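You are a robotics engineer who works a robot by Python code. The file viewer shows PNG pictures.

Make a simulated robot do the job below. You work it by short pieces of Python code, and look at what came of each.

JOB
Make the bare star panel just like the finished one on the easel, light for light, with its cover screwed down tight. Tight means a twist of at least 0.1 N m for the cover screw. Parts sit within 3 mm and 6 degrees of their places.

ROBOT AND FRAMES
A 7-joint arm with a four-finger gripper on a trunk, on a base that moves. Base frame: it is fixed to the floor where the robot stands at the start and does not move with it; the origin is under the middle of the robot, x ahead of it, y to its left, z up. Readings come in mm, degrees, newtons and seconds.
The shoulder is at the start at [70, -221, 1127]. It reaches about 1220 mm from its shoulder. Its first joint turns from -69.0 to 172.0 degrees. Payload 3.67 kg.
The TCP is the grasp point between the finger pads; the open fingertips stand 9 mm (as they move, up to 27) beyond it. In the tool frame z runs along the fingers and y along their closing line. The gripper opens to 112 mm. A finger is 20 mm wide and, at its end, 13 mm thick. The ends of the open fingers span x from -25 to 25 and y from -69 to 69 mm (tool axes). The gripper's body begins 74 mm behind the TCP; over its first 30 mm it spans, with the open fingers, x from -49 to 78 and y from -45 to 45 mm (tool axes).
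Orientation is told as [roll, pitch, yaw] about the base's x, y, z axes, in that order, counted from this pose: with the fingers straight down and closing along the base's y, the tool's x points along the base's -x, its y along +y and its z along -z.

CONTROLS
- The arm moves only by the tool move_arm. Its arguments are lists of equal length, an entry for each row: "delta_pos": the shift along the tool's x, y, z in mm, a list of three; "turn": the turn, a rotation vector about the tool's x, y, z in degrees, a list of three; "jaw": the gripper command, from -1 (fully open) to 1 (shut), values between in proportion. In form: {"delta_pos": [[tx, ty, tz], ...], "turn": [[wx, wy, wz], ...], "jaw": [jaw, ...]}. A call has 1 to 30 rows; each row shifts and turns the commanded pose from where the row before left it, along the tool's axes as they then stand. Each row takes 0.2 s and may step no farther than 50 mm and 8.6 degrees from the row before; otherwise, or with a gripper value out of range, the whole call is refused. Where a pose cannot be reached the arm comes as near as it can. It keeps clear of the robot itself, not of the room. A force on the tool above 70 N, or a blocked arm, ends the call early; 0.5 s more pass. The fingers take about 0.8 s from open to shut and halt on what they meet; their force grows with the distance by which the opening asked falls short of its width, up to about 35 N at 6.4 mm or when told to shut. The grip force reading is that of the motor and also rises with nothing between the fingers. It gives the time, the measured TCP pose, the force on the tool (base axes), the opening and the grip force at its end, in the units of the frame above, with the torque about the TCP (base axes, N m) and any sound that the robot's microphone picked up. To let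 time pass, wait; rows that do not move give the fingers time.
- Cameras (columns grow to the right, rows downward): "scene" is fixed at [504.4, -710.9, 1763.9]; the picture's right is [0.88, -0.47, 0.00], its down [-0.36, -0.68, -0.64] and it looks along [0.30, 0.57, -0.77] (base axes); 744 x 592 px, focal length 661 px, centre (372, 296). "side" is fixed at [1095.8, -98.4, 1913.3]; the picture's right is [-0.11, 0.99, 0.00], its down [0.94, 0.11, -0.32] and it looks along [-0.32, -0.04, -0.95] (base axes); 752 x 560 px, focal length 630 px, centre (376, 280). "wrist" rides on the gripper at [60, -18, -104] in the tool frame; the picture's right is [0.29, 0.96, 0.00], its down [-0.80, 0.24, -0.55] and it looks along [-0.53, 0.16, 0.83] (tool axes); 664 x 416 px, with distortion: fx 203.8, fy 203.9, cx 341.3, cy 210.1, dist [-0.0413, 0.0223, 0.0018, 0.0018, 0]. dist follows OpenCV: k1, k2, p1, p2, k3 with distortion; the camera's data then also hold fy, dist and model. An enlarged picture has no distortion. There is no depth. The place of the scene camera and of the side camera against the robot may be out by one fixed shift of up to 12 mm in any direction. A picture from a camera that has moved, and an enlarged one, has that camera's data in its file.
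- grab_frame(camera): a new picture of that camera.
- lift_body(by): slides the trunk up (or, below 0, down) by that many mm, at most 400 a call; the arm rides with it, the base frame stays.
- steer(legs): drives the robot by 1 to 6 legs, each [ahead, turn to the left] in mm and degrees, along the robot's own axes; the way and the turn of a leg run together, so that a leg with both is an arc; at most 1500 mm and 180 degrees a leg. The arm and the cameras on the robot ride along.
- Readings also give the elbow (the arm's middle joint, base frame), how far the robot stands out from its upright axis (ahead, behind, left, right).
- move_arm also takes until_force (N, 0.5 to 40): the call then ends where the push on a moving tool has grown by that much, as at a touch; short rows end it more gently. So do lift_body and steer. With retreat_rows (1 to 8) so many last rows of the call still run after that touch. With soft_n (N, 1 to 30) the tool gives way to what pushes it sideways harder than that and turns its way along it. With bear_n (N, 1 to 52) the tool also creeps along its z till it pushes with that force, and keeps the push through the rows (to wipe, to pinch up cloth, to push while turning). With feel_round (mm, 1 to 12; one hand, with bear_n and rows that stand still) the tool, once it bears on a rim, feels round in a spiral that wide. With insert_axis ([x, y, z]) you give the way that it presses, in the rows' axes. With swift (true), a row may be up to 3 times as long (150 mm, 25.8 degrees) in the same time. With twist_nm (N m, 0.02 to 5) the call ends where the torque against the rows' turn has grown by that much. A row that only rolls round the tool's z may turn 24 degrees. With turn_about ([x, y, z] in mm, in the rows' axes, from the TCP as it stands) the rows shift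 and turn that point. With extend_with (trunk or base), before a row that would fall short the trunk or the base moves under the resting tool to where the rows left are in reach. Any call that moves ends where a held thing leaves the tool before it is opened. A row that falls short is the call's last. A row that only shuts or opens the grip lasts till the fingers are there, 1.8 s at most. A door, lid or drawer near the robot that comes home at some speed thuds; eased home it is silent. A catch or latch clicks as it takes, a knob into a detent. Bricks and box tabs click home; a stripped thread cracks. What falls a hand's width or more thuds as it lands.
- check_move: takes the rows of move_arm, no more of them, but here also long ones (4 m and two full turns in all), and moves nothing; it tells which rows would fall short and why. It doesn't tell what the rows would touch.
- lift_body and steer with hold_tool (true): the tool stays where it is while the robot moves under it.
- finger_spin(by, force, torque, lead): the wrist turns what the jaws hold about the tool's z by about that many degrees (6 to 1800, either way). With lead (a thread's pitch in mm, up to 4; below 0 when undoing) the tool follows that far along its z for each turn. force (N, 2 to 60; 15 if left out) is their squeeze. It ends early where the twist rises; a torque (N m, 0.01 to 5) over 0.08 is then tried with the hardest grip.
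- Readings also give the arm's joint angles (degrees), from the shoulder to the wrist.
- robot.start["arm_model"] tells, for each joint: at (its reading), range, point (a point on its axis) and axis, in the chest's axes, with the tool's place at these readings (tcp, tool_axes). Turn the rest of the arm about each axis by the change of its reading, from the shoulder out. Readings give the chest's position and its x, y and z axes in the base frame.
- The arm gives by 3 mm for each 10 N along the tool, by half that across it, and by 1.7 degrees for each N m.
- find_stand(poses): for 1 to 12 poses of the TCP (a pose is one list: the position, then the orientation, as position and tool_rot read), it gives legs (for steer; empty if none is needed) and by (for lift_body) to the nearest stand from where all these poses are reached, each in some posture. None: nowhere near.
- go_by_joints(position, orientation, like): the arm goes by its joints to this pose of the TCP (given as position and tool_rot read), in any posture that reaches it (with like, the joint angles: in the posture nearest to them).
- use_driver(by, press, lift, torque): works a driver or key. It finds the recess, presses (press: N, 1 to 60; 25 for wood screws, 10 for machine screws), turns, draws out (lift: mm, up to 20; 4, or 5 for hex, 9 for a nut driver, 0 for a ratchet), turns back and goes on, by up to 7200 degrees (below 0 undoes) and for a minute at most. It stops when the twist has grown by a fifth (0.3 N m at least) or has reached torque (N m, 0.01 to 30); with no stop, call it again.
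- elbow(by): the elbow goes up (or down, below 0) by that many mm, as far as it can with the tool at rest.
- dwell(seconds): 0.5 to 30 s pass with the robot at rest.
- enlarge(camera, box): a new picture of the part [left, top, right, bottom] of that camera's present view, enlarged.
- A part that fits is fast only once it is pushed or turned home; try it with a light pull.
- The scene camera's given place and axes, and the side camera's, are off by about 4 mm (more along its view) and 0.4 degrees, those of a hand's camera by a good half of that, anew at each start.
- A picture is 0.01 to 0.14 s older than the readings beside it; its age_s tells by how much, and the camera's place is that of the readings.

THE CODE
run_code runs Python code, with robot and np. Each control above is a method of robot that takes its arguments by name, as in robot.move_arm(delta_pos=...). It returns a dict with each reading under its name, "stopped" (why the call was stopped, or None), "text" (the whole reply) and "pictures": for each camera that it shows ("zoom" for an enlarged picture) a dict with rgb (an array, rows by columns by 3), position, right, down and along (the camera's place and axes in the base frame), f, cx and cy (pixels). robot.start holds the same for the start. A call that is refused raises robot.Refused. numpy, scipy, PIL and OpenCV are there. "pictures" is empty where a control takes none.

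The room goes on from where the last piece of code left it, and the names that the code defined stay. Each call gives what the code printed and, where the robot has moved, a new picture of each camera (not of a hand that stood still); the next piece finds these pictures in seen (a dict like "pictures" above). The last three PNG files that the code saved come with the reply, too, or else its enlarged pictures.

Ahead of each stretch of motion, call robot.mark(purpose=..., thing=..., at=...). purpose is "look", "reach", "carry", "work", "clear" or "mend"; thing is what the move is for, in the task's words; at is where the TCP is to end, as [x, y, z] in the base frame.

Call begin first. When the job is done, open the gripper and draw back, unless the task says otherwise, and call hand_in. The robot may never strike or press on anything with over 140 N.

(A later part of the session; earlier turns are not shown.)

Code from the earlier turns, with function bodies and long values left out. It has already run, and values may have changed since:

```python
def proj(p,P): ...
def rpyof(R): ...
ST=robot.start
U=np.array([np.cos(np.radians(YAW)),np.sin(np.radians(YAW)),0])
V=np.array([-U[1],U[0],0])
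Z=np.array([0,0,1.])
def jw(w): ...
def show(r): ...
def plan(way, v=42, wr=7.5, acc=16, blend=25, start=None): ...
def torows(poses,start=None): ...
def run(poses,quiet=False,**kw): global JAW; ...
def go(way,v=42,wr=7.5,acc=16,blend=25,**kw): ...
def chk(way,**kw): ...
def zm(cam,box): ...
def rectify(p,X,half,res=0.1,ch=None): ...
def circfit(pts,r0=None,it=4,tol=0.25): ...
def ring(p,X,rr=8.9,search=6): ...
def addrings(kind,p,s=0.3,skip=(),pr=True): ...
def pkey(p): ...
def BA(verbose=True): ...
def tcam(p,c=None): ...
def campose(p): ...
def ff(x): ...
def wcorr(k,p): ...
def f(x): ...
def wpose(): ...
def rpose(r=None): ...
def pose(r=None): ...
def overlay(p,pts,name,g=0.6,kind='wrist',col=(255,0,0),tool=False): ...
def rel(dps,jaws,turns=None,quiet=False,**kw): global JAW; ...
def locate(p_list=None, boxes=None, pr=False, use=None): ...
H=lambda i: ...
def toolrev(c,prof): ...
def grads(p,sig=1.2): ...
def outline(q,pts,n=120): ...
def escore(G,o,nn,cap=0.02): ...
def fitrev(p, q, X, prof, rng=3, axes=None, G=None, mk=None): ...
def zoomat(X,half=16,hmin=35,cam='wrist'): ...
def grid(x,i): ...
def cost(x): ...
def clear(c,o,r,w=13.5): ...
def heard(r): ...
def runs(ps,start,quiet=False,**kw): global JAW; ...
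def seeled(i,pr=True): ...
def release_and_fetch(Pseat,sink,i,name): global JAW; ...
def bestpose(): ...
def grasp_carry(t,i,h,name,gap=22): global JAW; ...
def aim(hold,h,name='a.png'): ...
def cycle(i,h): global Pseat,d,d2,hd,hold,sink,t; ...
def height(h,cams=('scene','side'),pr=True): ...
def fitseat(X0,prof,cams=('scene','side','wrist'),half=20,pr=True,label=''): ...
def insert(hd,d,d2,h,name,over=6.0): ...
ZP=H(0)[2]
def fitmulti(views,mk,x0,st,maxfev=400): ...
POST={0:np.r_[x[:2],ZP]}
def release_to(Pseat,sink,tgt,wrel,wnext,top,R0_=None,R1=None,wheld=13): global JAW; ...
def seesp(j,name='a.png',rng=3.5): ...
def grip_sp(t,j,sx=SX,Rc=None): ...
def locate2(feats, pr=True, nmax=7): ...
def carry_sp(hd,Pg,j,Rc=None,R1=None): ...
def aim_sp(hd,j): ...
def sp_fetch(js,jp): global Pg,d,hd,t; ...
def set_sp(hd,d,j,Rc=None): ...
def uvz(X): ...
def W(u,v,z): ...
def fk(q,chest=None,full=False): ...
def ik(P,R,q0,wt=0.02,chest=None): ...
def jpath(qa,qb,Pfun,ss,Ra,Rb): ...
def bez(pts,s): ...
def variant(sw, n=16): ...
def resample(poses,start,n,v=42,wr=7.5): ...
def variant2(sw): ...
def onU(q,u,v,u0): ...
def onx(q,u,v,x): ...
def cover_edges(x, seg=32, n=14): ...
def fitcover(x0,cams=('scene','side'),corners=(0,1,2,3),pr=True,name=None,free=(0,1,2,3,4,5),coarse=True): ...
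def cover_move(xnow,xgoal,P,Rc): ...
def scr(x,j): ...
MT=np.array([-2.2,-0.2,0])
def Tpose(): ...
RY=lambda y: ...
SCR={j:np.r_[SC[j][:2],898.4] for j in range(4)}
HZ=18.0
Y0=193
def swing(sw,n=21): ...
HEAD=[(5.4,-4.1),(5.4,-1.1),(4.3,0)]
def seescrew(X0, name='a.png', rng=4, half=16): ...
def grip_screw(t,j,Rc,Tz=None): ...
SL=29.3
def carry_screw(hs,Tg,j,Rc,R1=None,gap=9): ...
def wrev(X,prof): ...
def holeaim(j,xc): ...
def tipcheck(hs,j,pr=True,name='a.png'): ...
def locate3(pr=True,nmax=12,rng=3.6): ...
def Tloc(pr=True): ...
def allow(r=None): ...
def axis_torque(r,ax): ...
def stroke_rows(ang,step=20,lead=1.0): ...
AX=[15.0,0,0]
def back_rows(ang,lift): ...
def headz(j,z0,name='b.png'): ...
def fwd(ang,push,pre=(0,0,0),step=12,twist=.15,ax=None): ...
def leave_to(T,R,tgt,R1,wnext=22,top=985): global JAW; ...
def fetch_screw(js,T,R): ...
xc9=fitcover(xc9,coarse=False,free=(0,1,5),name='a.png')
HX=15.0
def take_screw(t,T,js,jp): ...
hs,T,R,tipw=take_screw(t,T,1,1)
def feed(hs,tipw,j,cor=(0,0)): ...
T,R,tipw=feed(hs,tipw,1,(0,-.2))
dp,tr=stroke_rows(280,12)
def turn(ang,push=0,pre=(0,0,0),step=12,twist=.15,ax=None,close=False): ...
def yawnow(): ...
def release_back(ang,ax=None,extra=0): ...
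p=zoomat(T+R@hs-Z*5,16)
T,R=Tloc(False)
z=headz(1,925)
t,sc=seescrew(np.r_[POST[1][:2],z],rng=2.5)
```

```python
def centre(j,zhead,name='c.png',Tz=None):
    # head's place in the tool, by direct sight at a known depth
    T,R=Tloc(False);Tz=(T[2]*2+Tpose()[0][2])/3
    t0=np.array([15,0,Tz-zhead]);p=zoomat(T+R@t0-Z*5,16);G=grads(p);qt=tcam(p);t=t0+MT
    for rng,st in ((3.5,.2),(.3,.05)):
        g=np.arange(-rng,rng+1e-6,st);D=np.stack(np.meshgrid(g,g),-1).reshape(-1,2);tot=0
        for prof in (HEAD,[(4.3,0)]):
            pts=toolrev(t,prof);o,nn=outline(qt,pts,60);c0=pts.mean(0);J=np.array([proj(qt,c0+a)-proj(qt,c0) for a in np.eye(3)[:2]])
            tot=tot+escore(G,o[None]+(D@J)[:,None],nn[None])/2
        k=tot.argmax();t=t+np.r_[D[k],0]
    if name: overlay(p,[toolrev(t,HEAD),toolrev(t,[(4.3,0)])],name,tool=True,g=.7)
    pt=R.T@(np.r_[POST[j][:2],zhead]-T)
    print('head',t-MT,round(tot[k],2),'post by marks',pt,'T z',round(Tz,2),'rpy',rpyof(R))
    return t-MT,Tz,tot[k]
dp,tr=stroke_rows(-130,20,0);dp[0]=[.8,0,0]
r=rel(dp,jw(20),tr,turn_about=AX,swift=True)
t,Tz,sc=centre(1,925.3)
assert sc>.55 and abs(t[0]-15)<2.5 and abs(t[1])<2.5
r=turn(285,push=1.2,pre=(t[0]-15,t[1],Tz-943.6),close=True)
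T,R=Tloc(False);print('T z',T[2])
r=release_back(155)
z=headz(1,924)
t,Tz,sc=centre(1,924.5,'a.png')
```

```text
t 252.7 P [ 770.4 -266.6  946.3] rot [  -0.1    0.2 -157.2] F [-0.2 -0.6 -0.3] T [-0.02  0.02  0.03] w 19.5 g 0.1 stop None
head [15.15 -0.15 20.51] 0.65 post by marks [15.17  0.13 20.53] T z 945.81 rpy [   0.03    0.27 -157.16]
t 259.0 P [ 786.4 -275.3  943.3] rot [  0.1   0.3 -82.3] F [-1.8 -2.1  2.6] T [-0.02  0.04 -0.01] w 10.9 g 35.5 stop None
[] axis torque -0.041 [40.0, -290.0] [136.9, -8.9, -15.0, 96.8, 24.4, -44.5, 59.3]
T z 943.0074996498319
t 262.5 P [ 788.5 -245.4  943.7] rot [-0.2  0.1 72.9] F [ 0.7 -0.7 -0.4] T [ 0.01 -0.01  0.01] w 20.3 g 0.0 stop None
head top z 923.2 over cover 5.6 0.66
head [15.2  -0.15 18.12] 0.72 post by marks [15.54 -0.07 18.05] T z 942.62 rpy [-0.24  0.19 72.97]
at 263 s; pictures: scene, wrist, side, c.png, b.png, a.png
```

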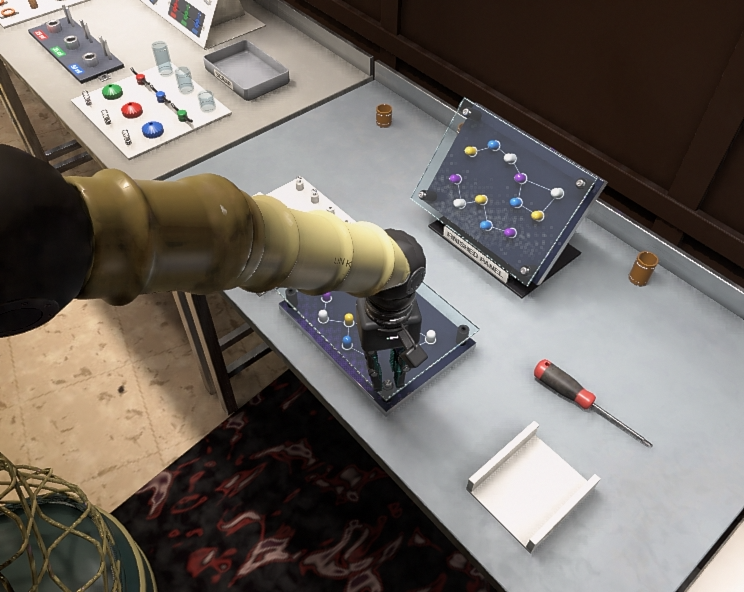

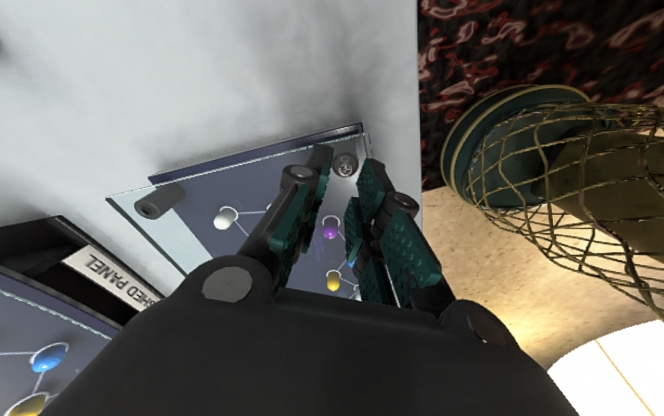

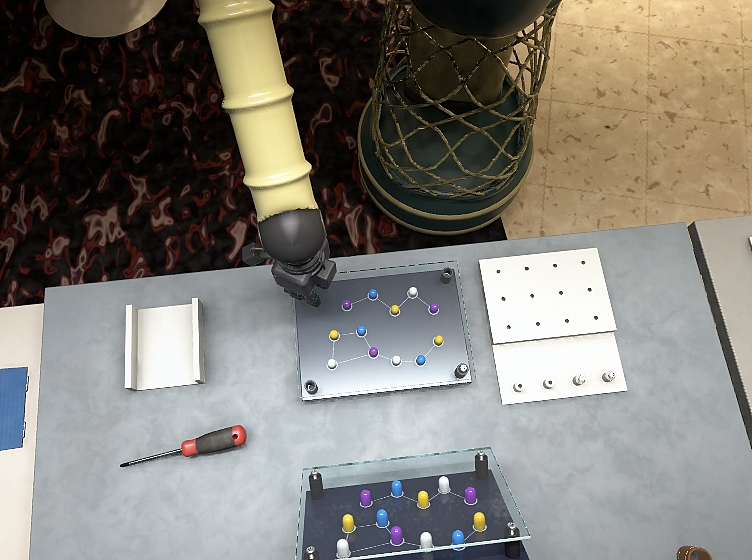

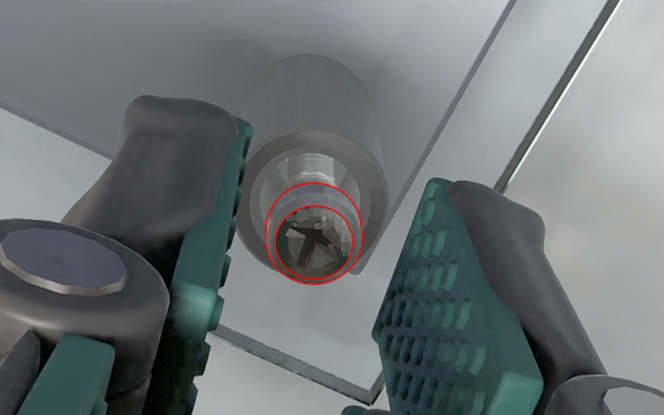

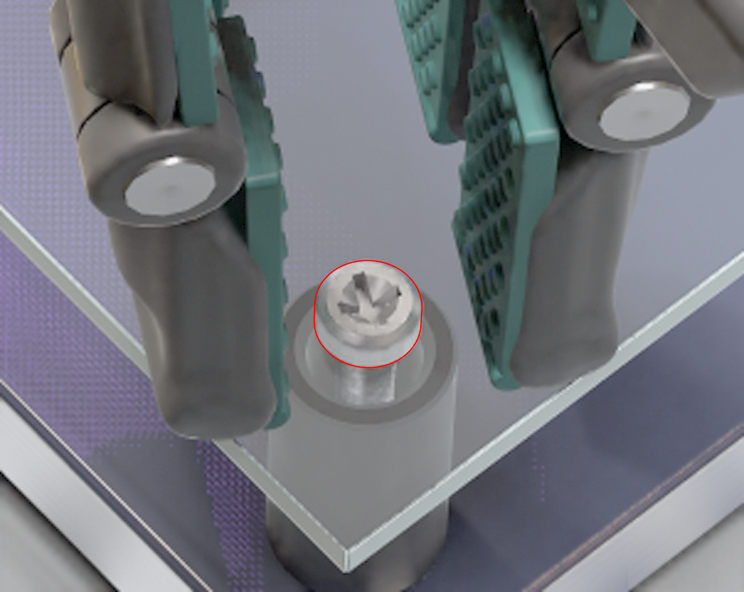

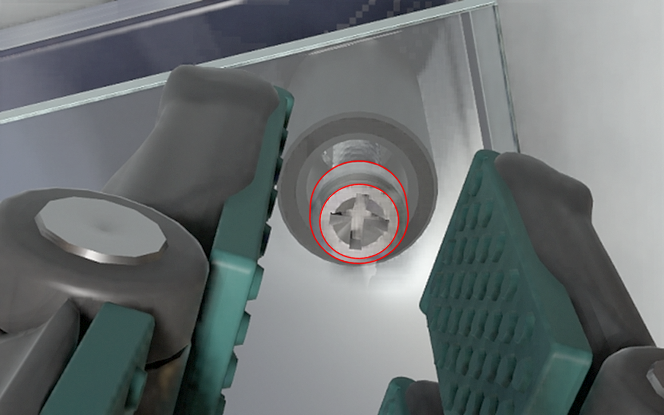

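```python
T,R=Tloc(False)
t,T=fetch_screw(2,T,R)
xc9=fitcover(xc9,coarse=False,free=(0,1,5))
print([uvz(cover_edges(xc9)[j][3]-POST[j])[:2] for j in range(4)])
hs,T,R,tipw=take_screw(t,T,2,3)
```

```text
19 every row is in reach
t 267.3 P [865.4 204.3 934.6] rot [  -0.2    0.  -167.2] F [-0.2 -0.9 -0.6] T [ 0.02  0.   -0.01] w 21.2 g 0.1 stop None
nu [ 0.55 -0.31 -0.82] rs [0.39 0.58]
T by marks [887.87   4.77 934.13] by readings [890.3    4.54 933.76] rpy [  -0.24    0.   -167.11]
head in tool [16.22 -1.15 35.37] score 0.82 vs map [ 2.25 -0.2   0.  ] rpy [  -0.24    0.   -167.11]
cover [ 788.79 -309.12  917.21    0.07   -0.02   -0.1 ] scores [0.8  0.87 0.83 0.82 0.87 0.82 0.87 0.84]
[array([-0.52,  0.06]), array([-0.83, -0.  ]), array([-0.36, -0.33]), array([-0.44, -0.66])]
t 268.8 P [865.7 206.3 916.8] rot [  -0.1   -0.1 -167.4] F [0.2 0.4 0.2] T [-0.01  0.01 -0.01] w 10.7 g 35.0 stop None
numpy/_core/fromnumeric.py:3860: RuntimeWarning: Mean of empty slice.
  return _methods._mean(a, axis=axis, dtype=dtype,
numpy/_core/_methods.py:144: RuntimeWarning: invalid value encountered in scalar divide
  ret = ret.dtype.type(ret / rcount)
held [14.35  0.   17.67] 0.59
t 273.4 P [ 930.  -228.7  967.6] rot [  -0.3   -0.1 -167.3] F [ 0.6 -0.5 -0.3] T [ 0.02 -0.01 -0.01] w 10.7 g 34.7 stop None
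[360.0, -10.0]
tip-aim [-1.25  0.01  2.43] hole-post [-0.44 -0.66] rpy [  -0.35   -0.08 -167.14]
at 273 s; pictures: scene, wrist, side, c.png, a.png, b.png
```

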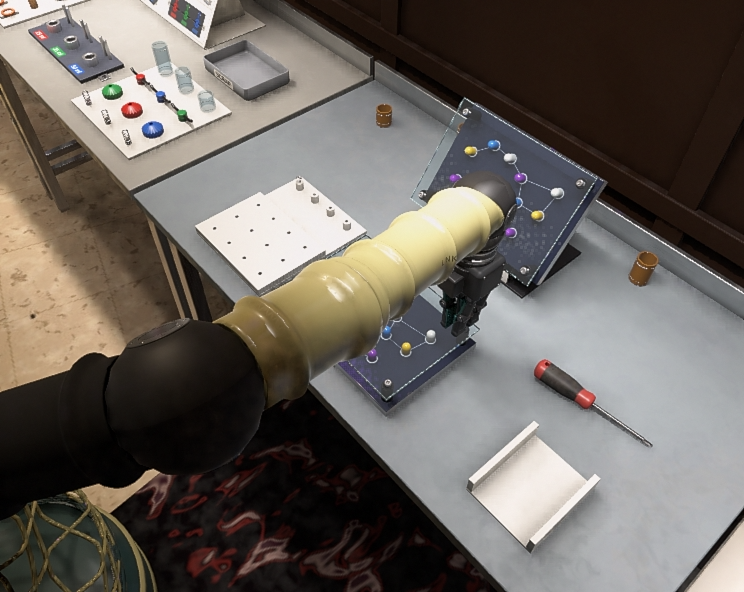

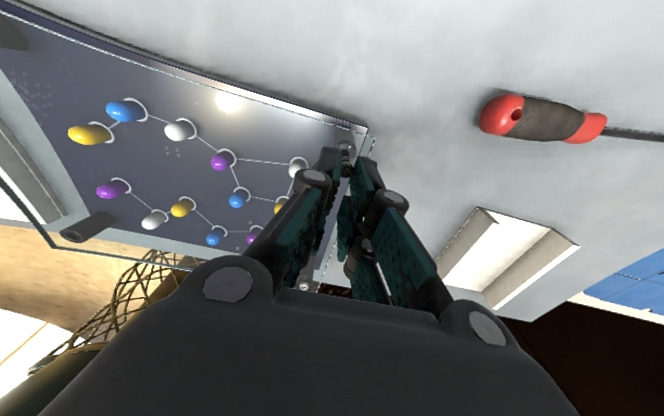

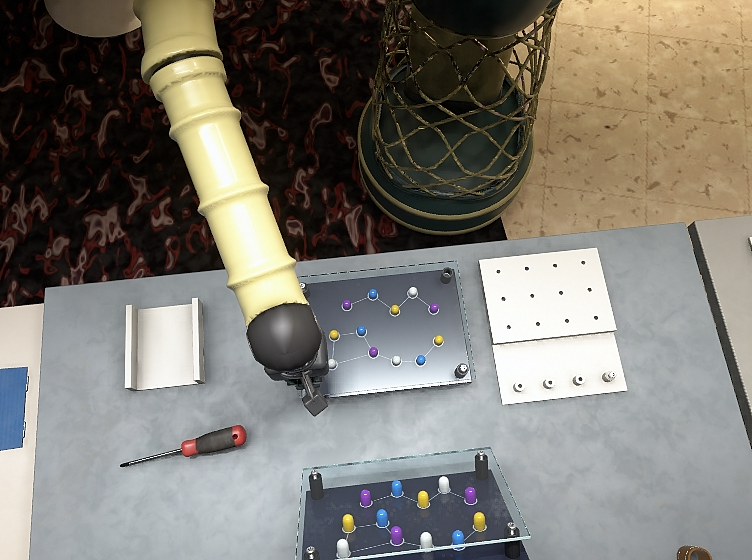

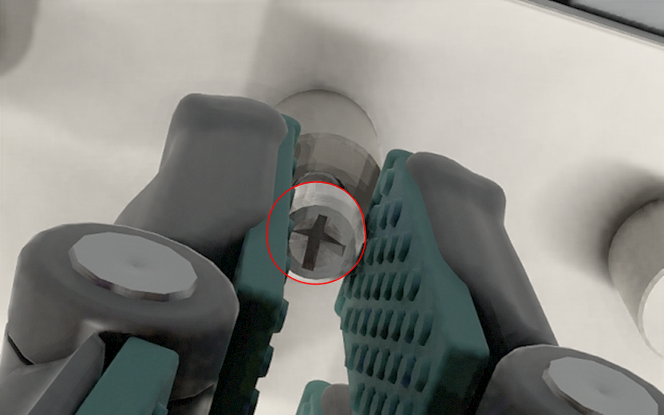

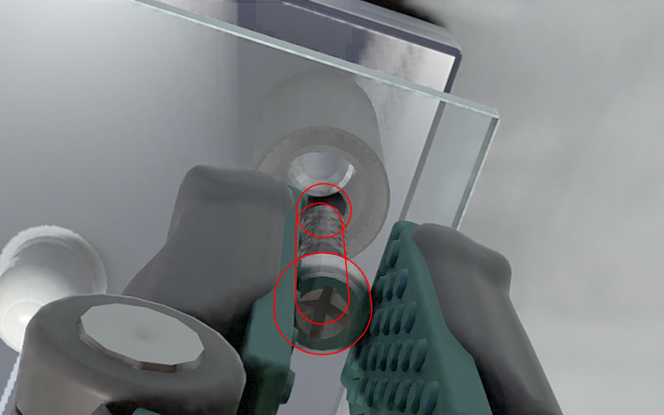

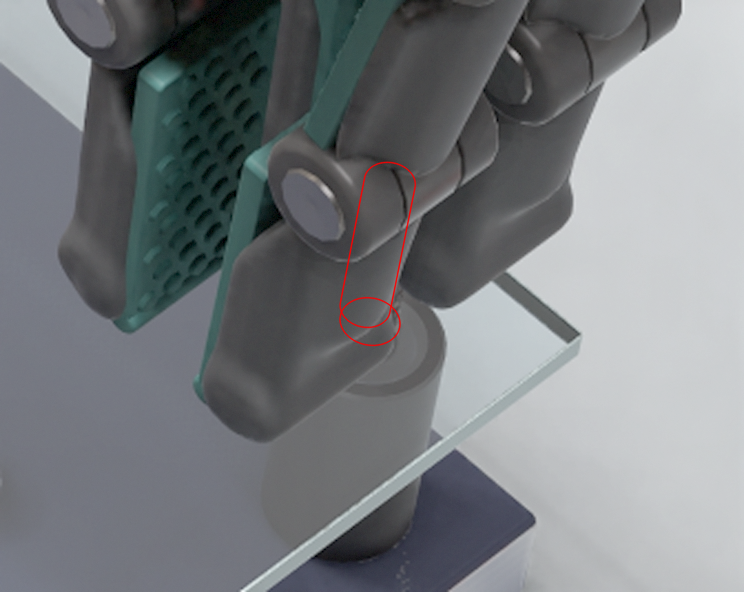

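```python
T,R,tipw=feed(hs,tipw,3,(0,-.35))
```

```text
t 276.2 P [ 929.6 -228.7  943.8] rot [  -0.3    0.  -167.4] F [ 0.8 -3.2  2.2] T [-0.03 -0.02 -0.06] w 10.7 g 35.0 stop None
[]
tip [-0.31 -0.1  15.67] 896.0880320667694 T z 943.0463872411495 942.2796744207369
at 276 s; pictures: scene, wrist, side, a.png
```

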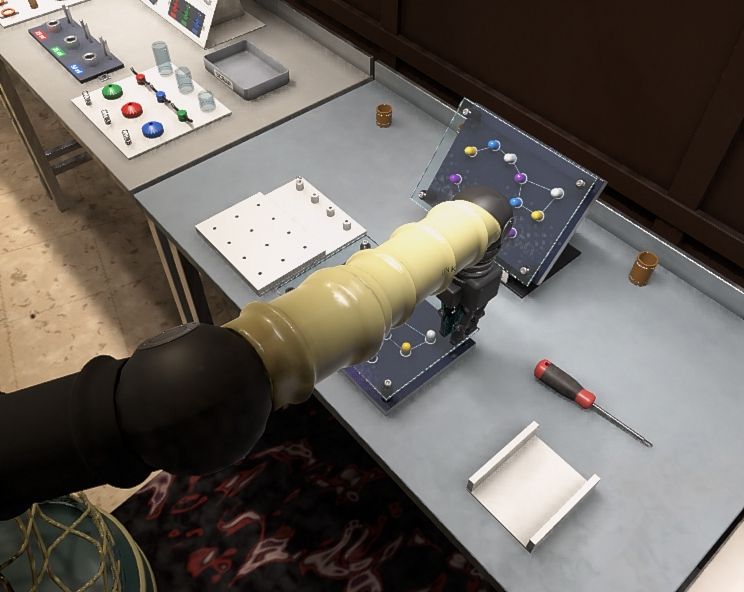

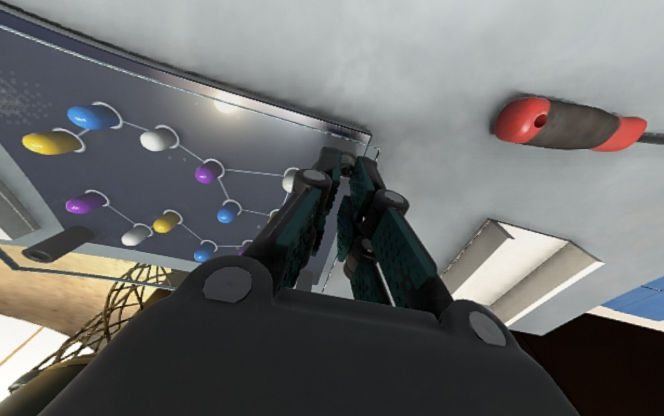

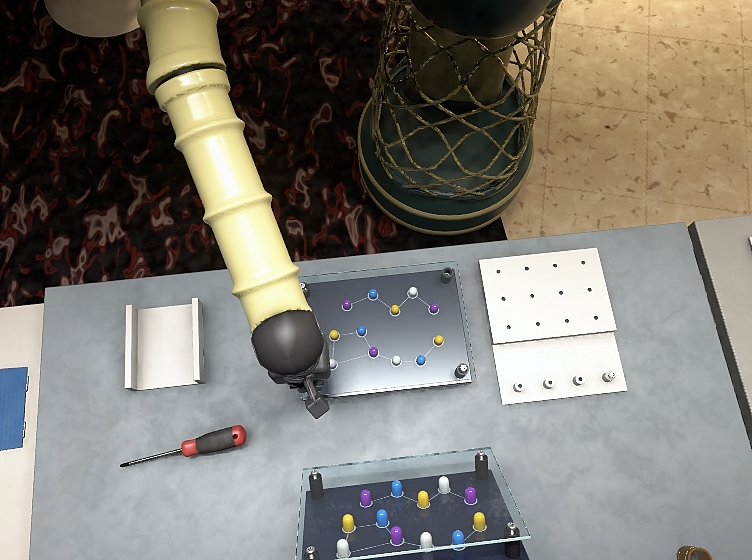

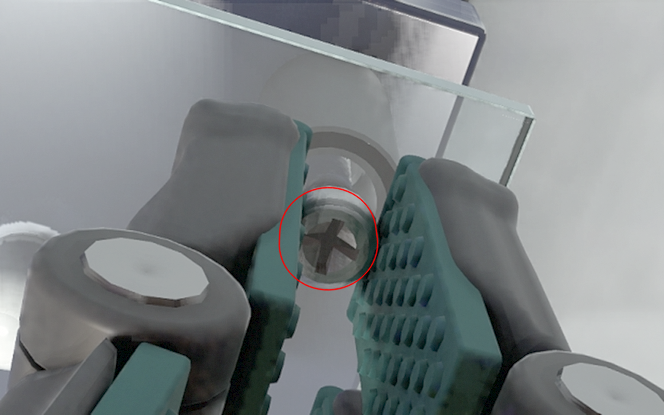

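```python
pre=RY(Y0).T@np.array([.1,-.35,0])
robot.mark(purpose='work',thing='cover screw',at=(np.r_[POST[3][:2],942.5]-RY(Y0-300)@[14.5,0,0]).tolist())
r=turn(300,push=1.0,pre=pre,ax=[14.5,0,0],step=12.5)
T,R=Tloc(False);print('T z',T[2],'post in tool',R.T@(np.r_[POST[3][:2],925]-T))
r=release_back(155,ax=[14.5,0,0],extra=.5)
z=headz(3,924.5)
t,Tz,sc=centre(3,924.8,'a.png')
```

```text
t 281.9 P [ 940.3 -237.9  943.2] rot [  -0.1    0.5 -107.2] F [ 0.6 -1.   3.2] T [-0.01 -0.02  0.01] w 10.7 g 34.7 stop None
[] axis torque 0.023 [90.0, -310.0] [123.9, -5.4, -10.9, 67.8, 14.8, -57.6, 97.6]
T z 941.7579016163253 post in tool [15.3  -0.25 16.88]
t 284.9 P [ 954.4 -213.9  943.5] rot [ 0.2  0.  48.2] F [-0.7 -0.3  1.8] T [-0.11  0.03 -0.02] w 19.9 g 0.2 stop None
head top z 923.55 over cover 5.95 0.49
head [14.65  0.15 17.51] 0.7 post by marks [14.71  0.42 17.51] T z 942.31 rpy [ 0.22 -0.03 48.24]
at 285 s; pictures: scene, wrist, side, b.png, a.png
```

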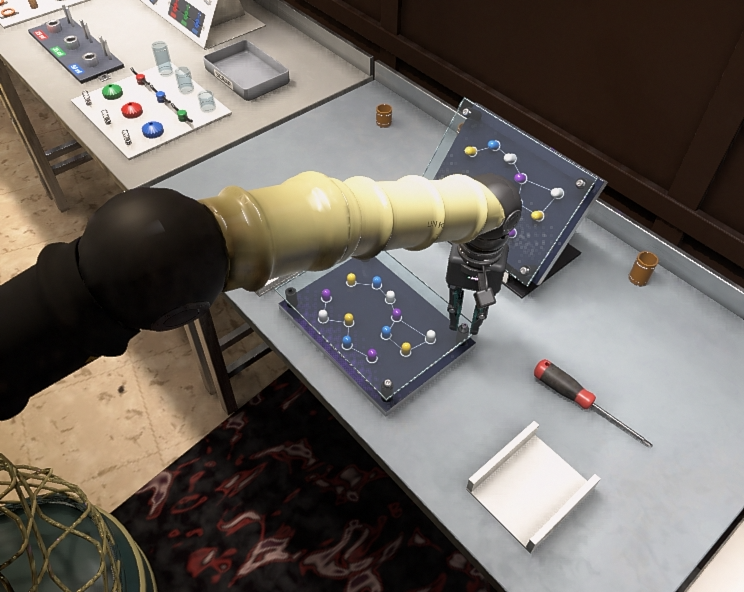

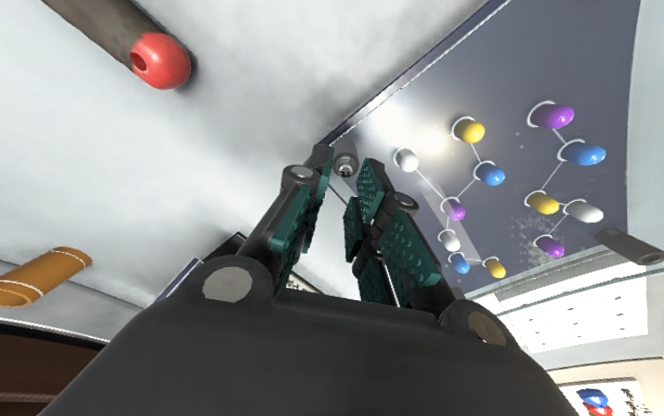

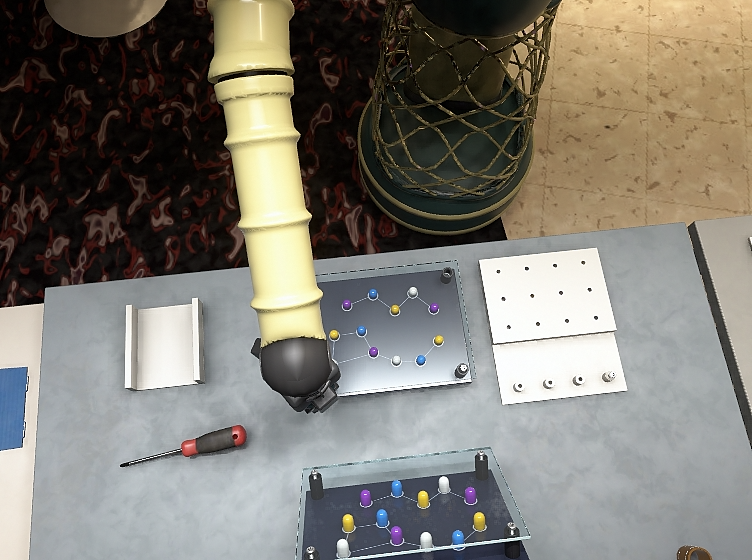

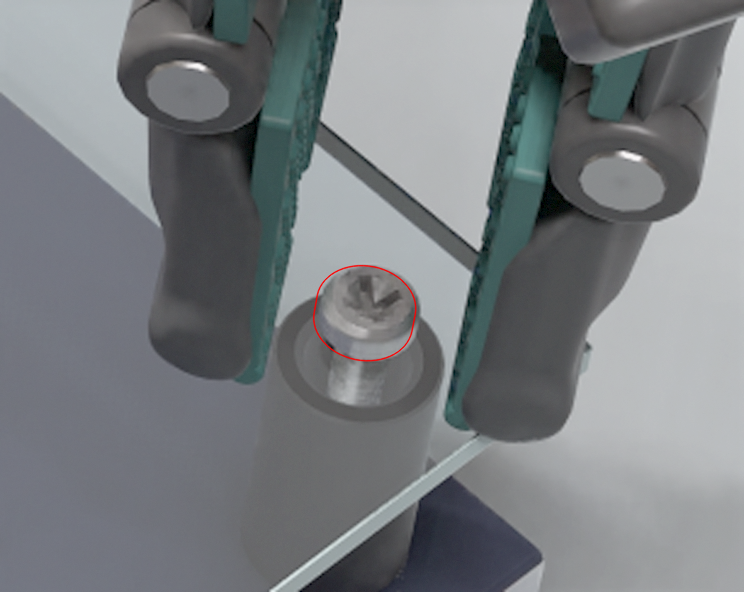

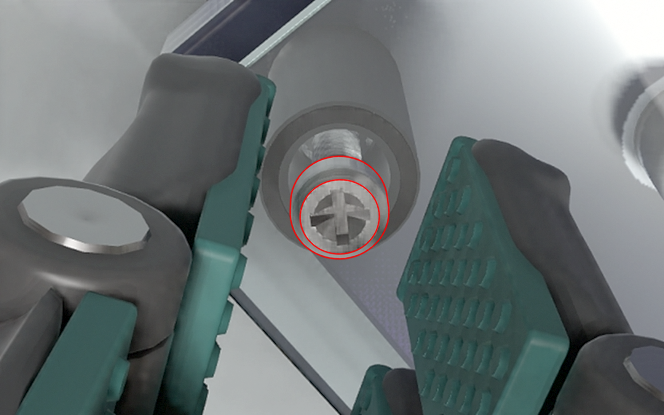

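```python
POST[3]=W(871.4,-431.0,ZP)
T,R=Tloc(False)
def Tloc_tray():
    T,R=Tpose();return T,R
hov=SCR[3]-RY(Y0)@[HX,0,HZ]+Z*14-U*1.5
ps=leave_to(T,R,hov,RY(Y0));print(len(ps),robot.check_move(**torows(ps[:30],(T,R)))['text'])
robot.mark(purpose='reach',thing='cover screw',at=(hov-Z*14).tolist())
r=runs(ps,(T,R));assert r['stopped'] is None
T,R=Tpose();t,sc=seescrew(SCR[3],name='c.png');assert sc>.6
xc9=fitcover(xc9,coarse=False,free=(0,1,5),name='a.png')
print([uvz(cover_edges(xc9)[j][3]-POST[j])[:2] for j in range(4)])
for j in (1,2,3): print(j,fitseat(np.r_[POST[j][:2],924],HEAD,cams=('scene','side'),half=14,pr=False)[:3]+[0,0,924])
```

```text
22 every row is in reach
t 290.2 P [852.3 253.  933.4] rot [   0.1    0.2 -167.4] F [ 0.3 -0.3 -0.2] T [ 0.02 -0.01 -0.03] w 20.9 g 0.1 stop None
head in tool [15.95 -0.91 33.45] score 0.8 vs map [0.6 0.2 0. ] rpy [   0.2     0.09 -167.3 ]
cover [ 788.62 -308.45  917.21    0.07   -0.02    0.06] scores [0.79 0.79 0.79 0.83 0.87 0.83 0.84 0.85]
[array([-1.03,  0.5 ]), array([-0.66,  0.44]), array([-0.87,  0.57]), array([-0.66,  0.63])]
1 [  0.18   0.4  923.02]
2 [ -0.02  -0.28 923.78]
3 [ -0.07   0.15 923.95]
at 290 s; pictures: scene, wrist, side, c.png, a.png
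```

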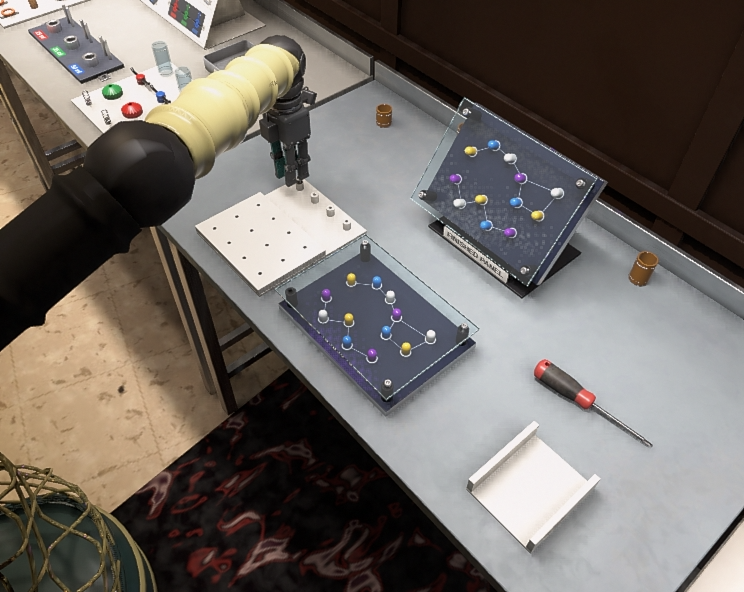

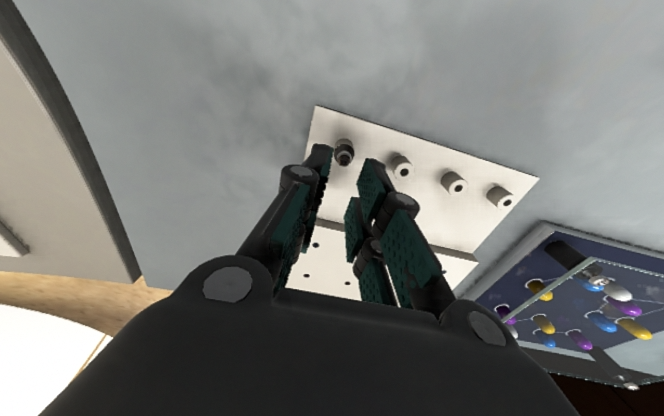

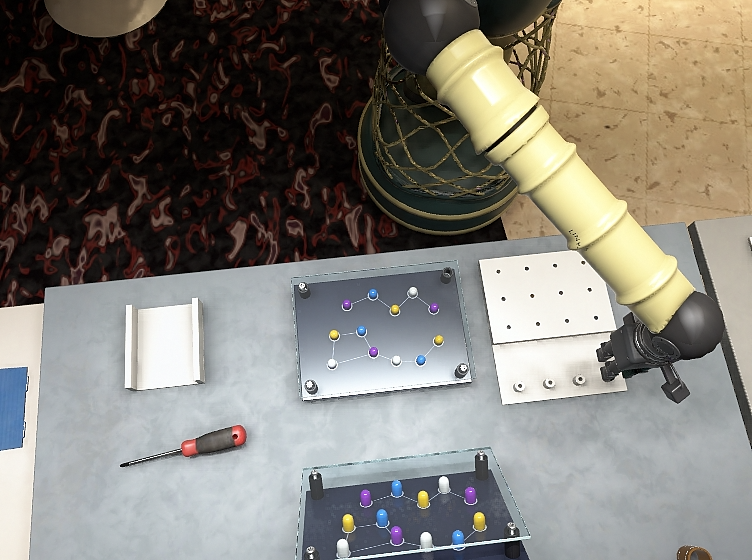

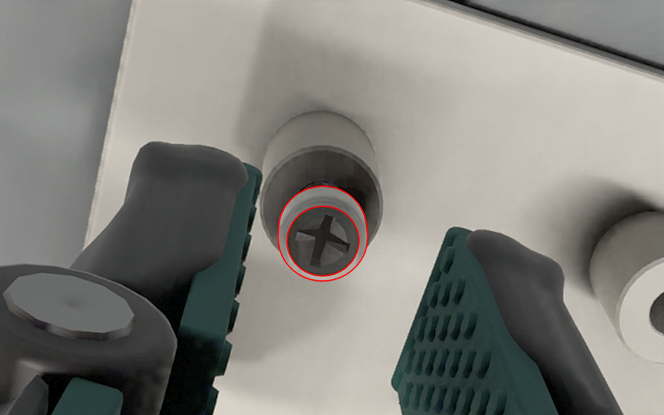

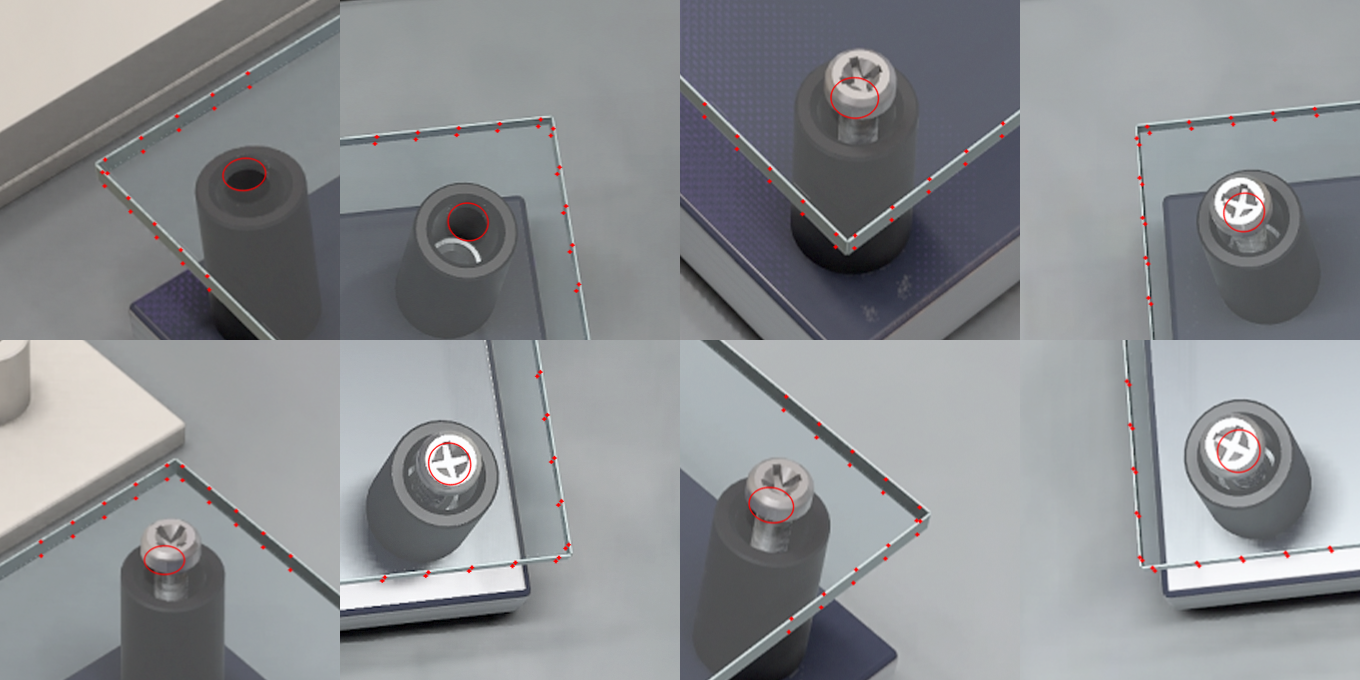

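```python
def take_screw(t,T,js,jp):
    Tg=grip_screw(t,js,RY(Y0),T[2]-.4)
    assert 9.5<ST['gripper_width']<11.5
    Tz=(Tpose()[0][2]+Tg[2])/2+.2
    hs=np.array([HX,0,Tz-SCR[js][2]])
    p=zoomat(SCR[js]-Z*6,16)
    hc,sc=fitrev(p,tcam(p),hs+MT,None,rng=1.6,axes=[[1,0,0]],mk=lambda X:toolrev(X,HEAD));hs=hc-MT
    overlay(p,[toolrev(hc,HEAD)],'c.png',tool=True);print('held',hs,round(sc,2))
    r=carry_screw(hs,Tg,jp,RY(Y0),gap=6);print(allow())
    T,R,tipw=tipcheck(hs,jp)
    return hs,T,R,tipw
hs,T,R,tipw=take_screw(t,T,3,0)
```

```text
t 291.9 P [855.5 254.2 917.1] rot [  -0.2    0.3 -167.3] F [-0.3  1.   0.8] T [-0.02  0.04  0.02] w 10.8 g 34.8 stop None
held [15.05  0.   18.24] 0.6
t 295.3 P [715.5 -24.9 970.5] rot [  -0.1    0.1 -167.3] F [-0.3 -0.5 -0.3] T [0.01 0.   0.01] w 10.8 g 34.6 stop None
[210.0, -40.0]
tip-aim [-0.29  1.42  4.63] hole-post [-1.03  0.5 ] rpy [  -0.12    0.03 -167.25]
at 295 s; pictures: scene, wrist, side, c.png, a.png, b.png
```

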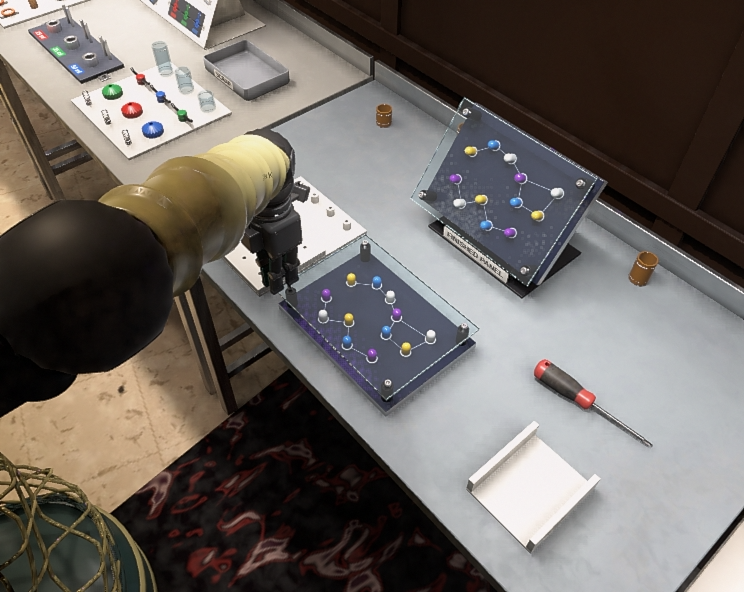

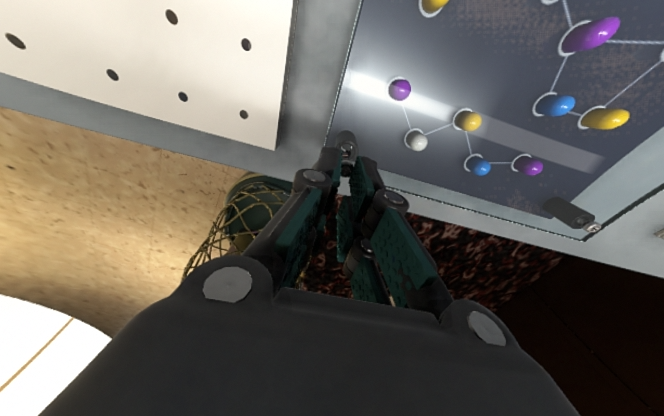

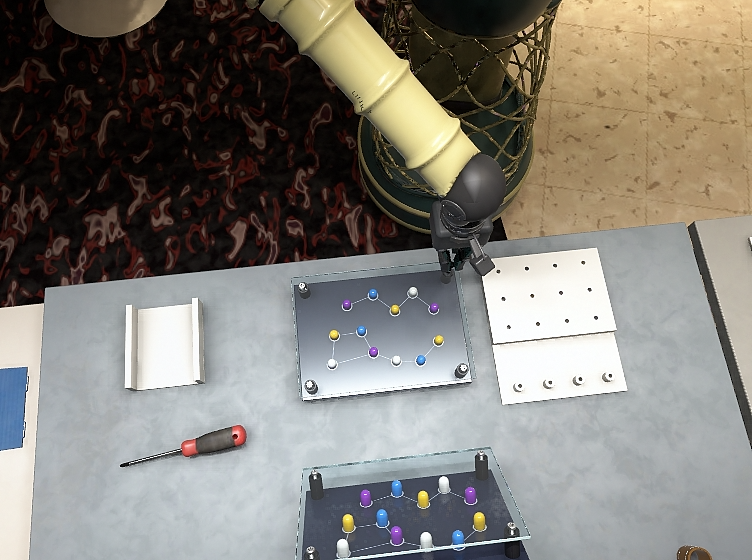

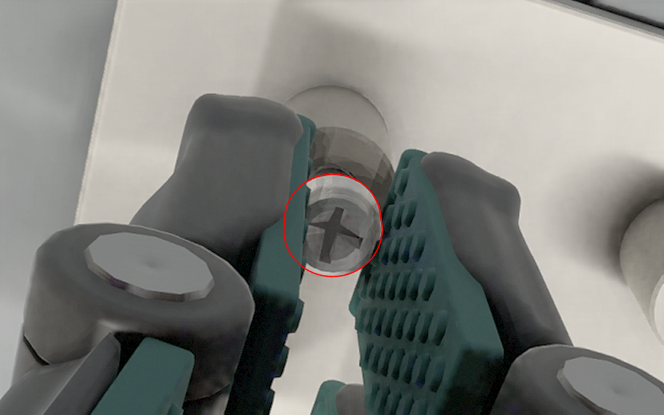

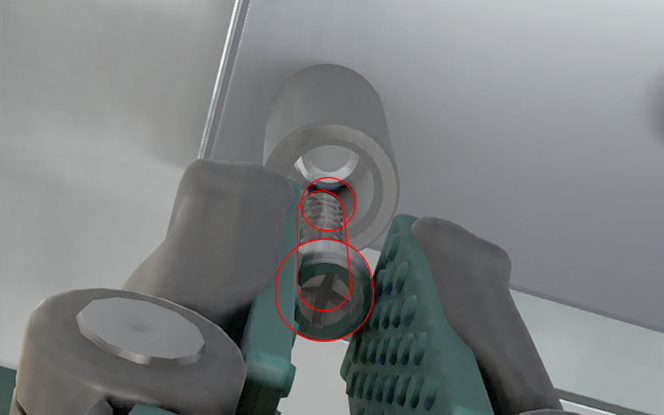

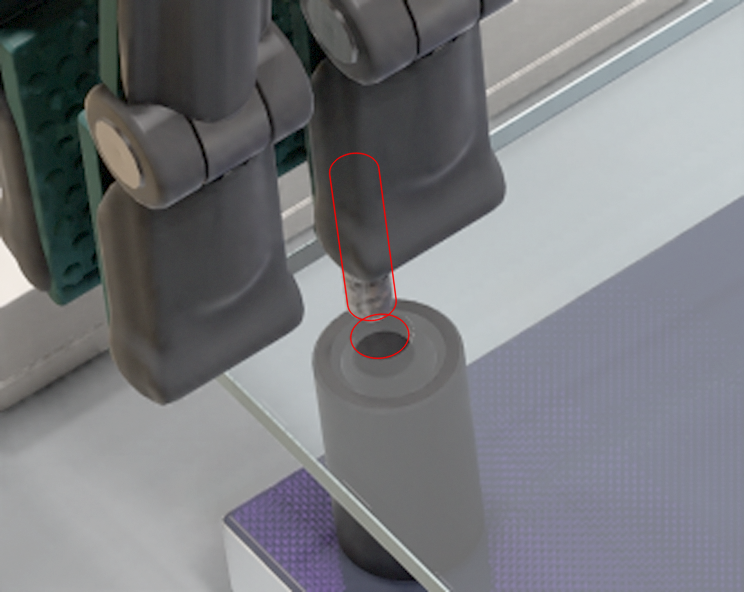

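```python
T,R,tipw=feed(hs,tipw,0,(0.1,-.3))
```

```text
t 298.1 P [715.2 -28.  944.6] rot [  -0.2    0.1 -167.2] F [-3.3  1.3  0.1] T [ 0.02 -0.02  0.06] w 10.8 g 34.8 stop None
[]
tip [-0.47 -0.19 16.02] 896.42898249886 T z 943.9648370327249 943.7191858821087
at 298 s; pictures: scene, wrist, side, a.png
```

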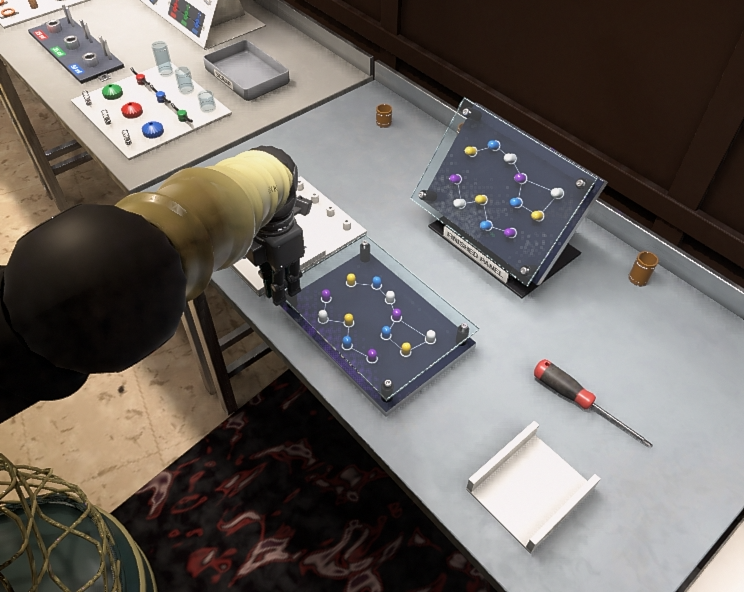

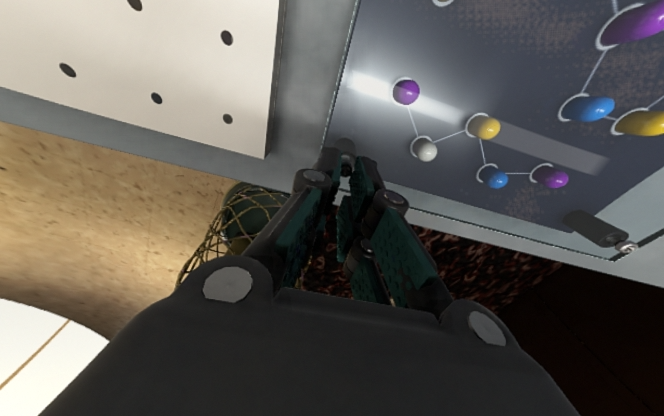

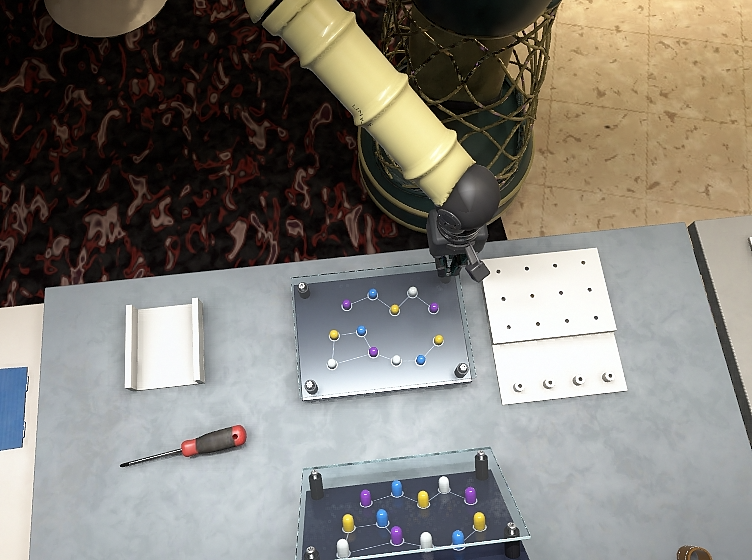

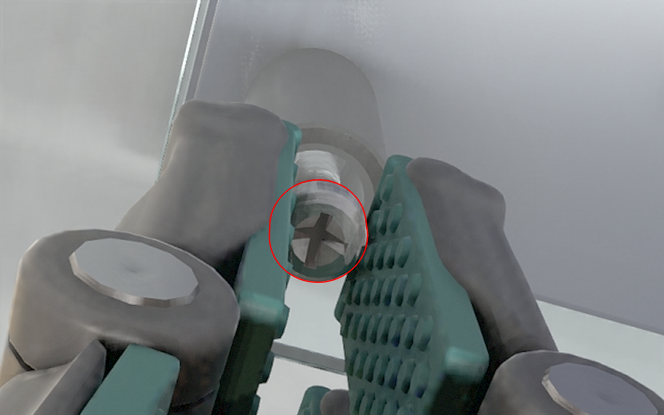

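```python
robot.mark(purpose='work',thing='cover screw',at=(np.r_[POST[0][:2],943]-RY(Y0-200)@[15,0,0]).tolist())
r=turn(200,push=2.0,pre=(0,0,0),step=11)
T,R=Tloc(False);print('T z',T[2],'post in tool',R.T@(np.r_[POST[0][:2],925]-T))
r=release_back(80,extra=.6)
z=headz(0,924.5)
t,Tz,sc=centre(0,925,'a.png')
```

```text
t 302.8 P [744.3 -25.3 943.2] rot [ 0.5  0.  -7.4] F [-4.5  1.7  5.7] T [ 0.17  0.23 -0.04] w 10.8 g 35.1 stop None
[] axis torque -0.023 [10.0, -240.0] [141.3, -11.3, 11.4, 99.4, 3.0, -40.5, 21.1]
T z 943.2914626611218 post in tool [14.65  0.34 18.31]
t 305.2 P [735.6 -11.4 945.6] rot [-0.1  0.  72.4] F [-0.4 -0.4  0.5] T [0.01 0.   0.  ] w 19.5 g 0.0 stop None
head top z 924.25 over cover 6.65 0.42
head [14.45  0.55 19.23] 0.66 post by marks [14.25  0.58 19.2 ] T z 944.23 rpy [-0.13 -0.09 72.54]
at 305 s; pictures: scene, wrist, side, b.png, a.png
```

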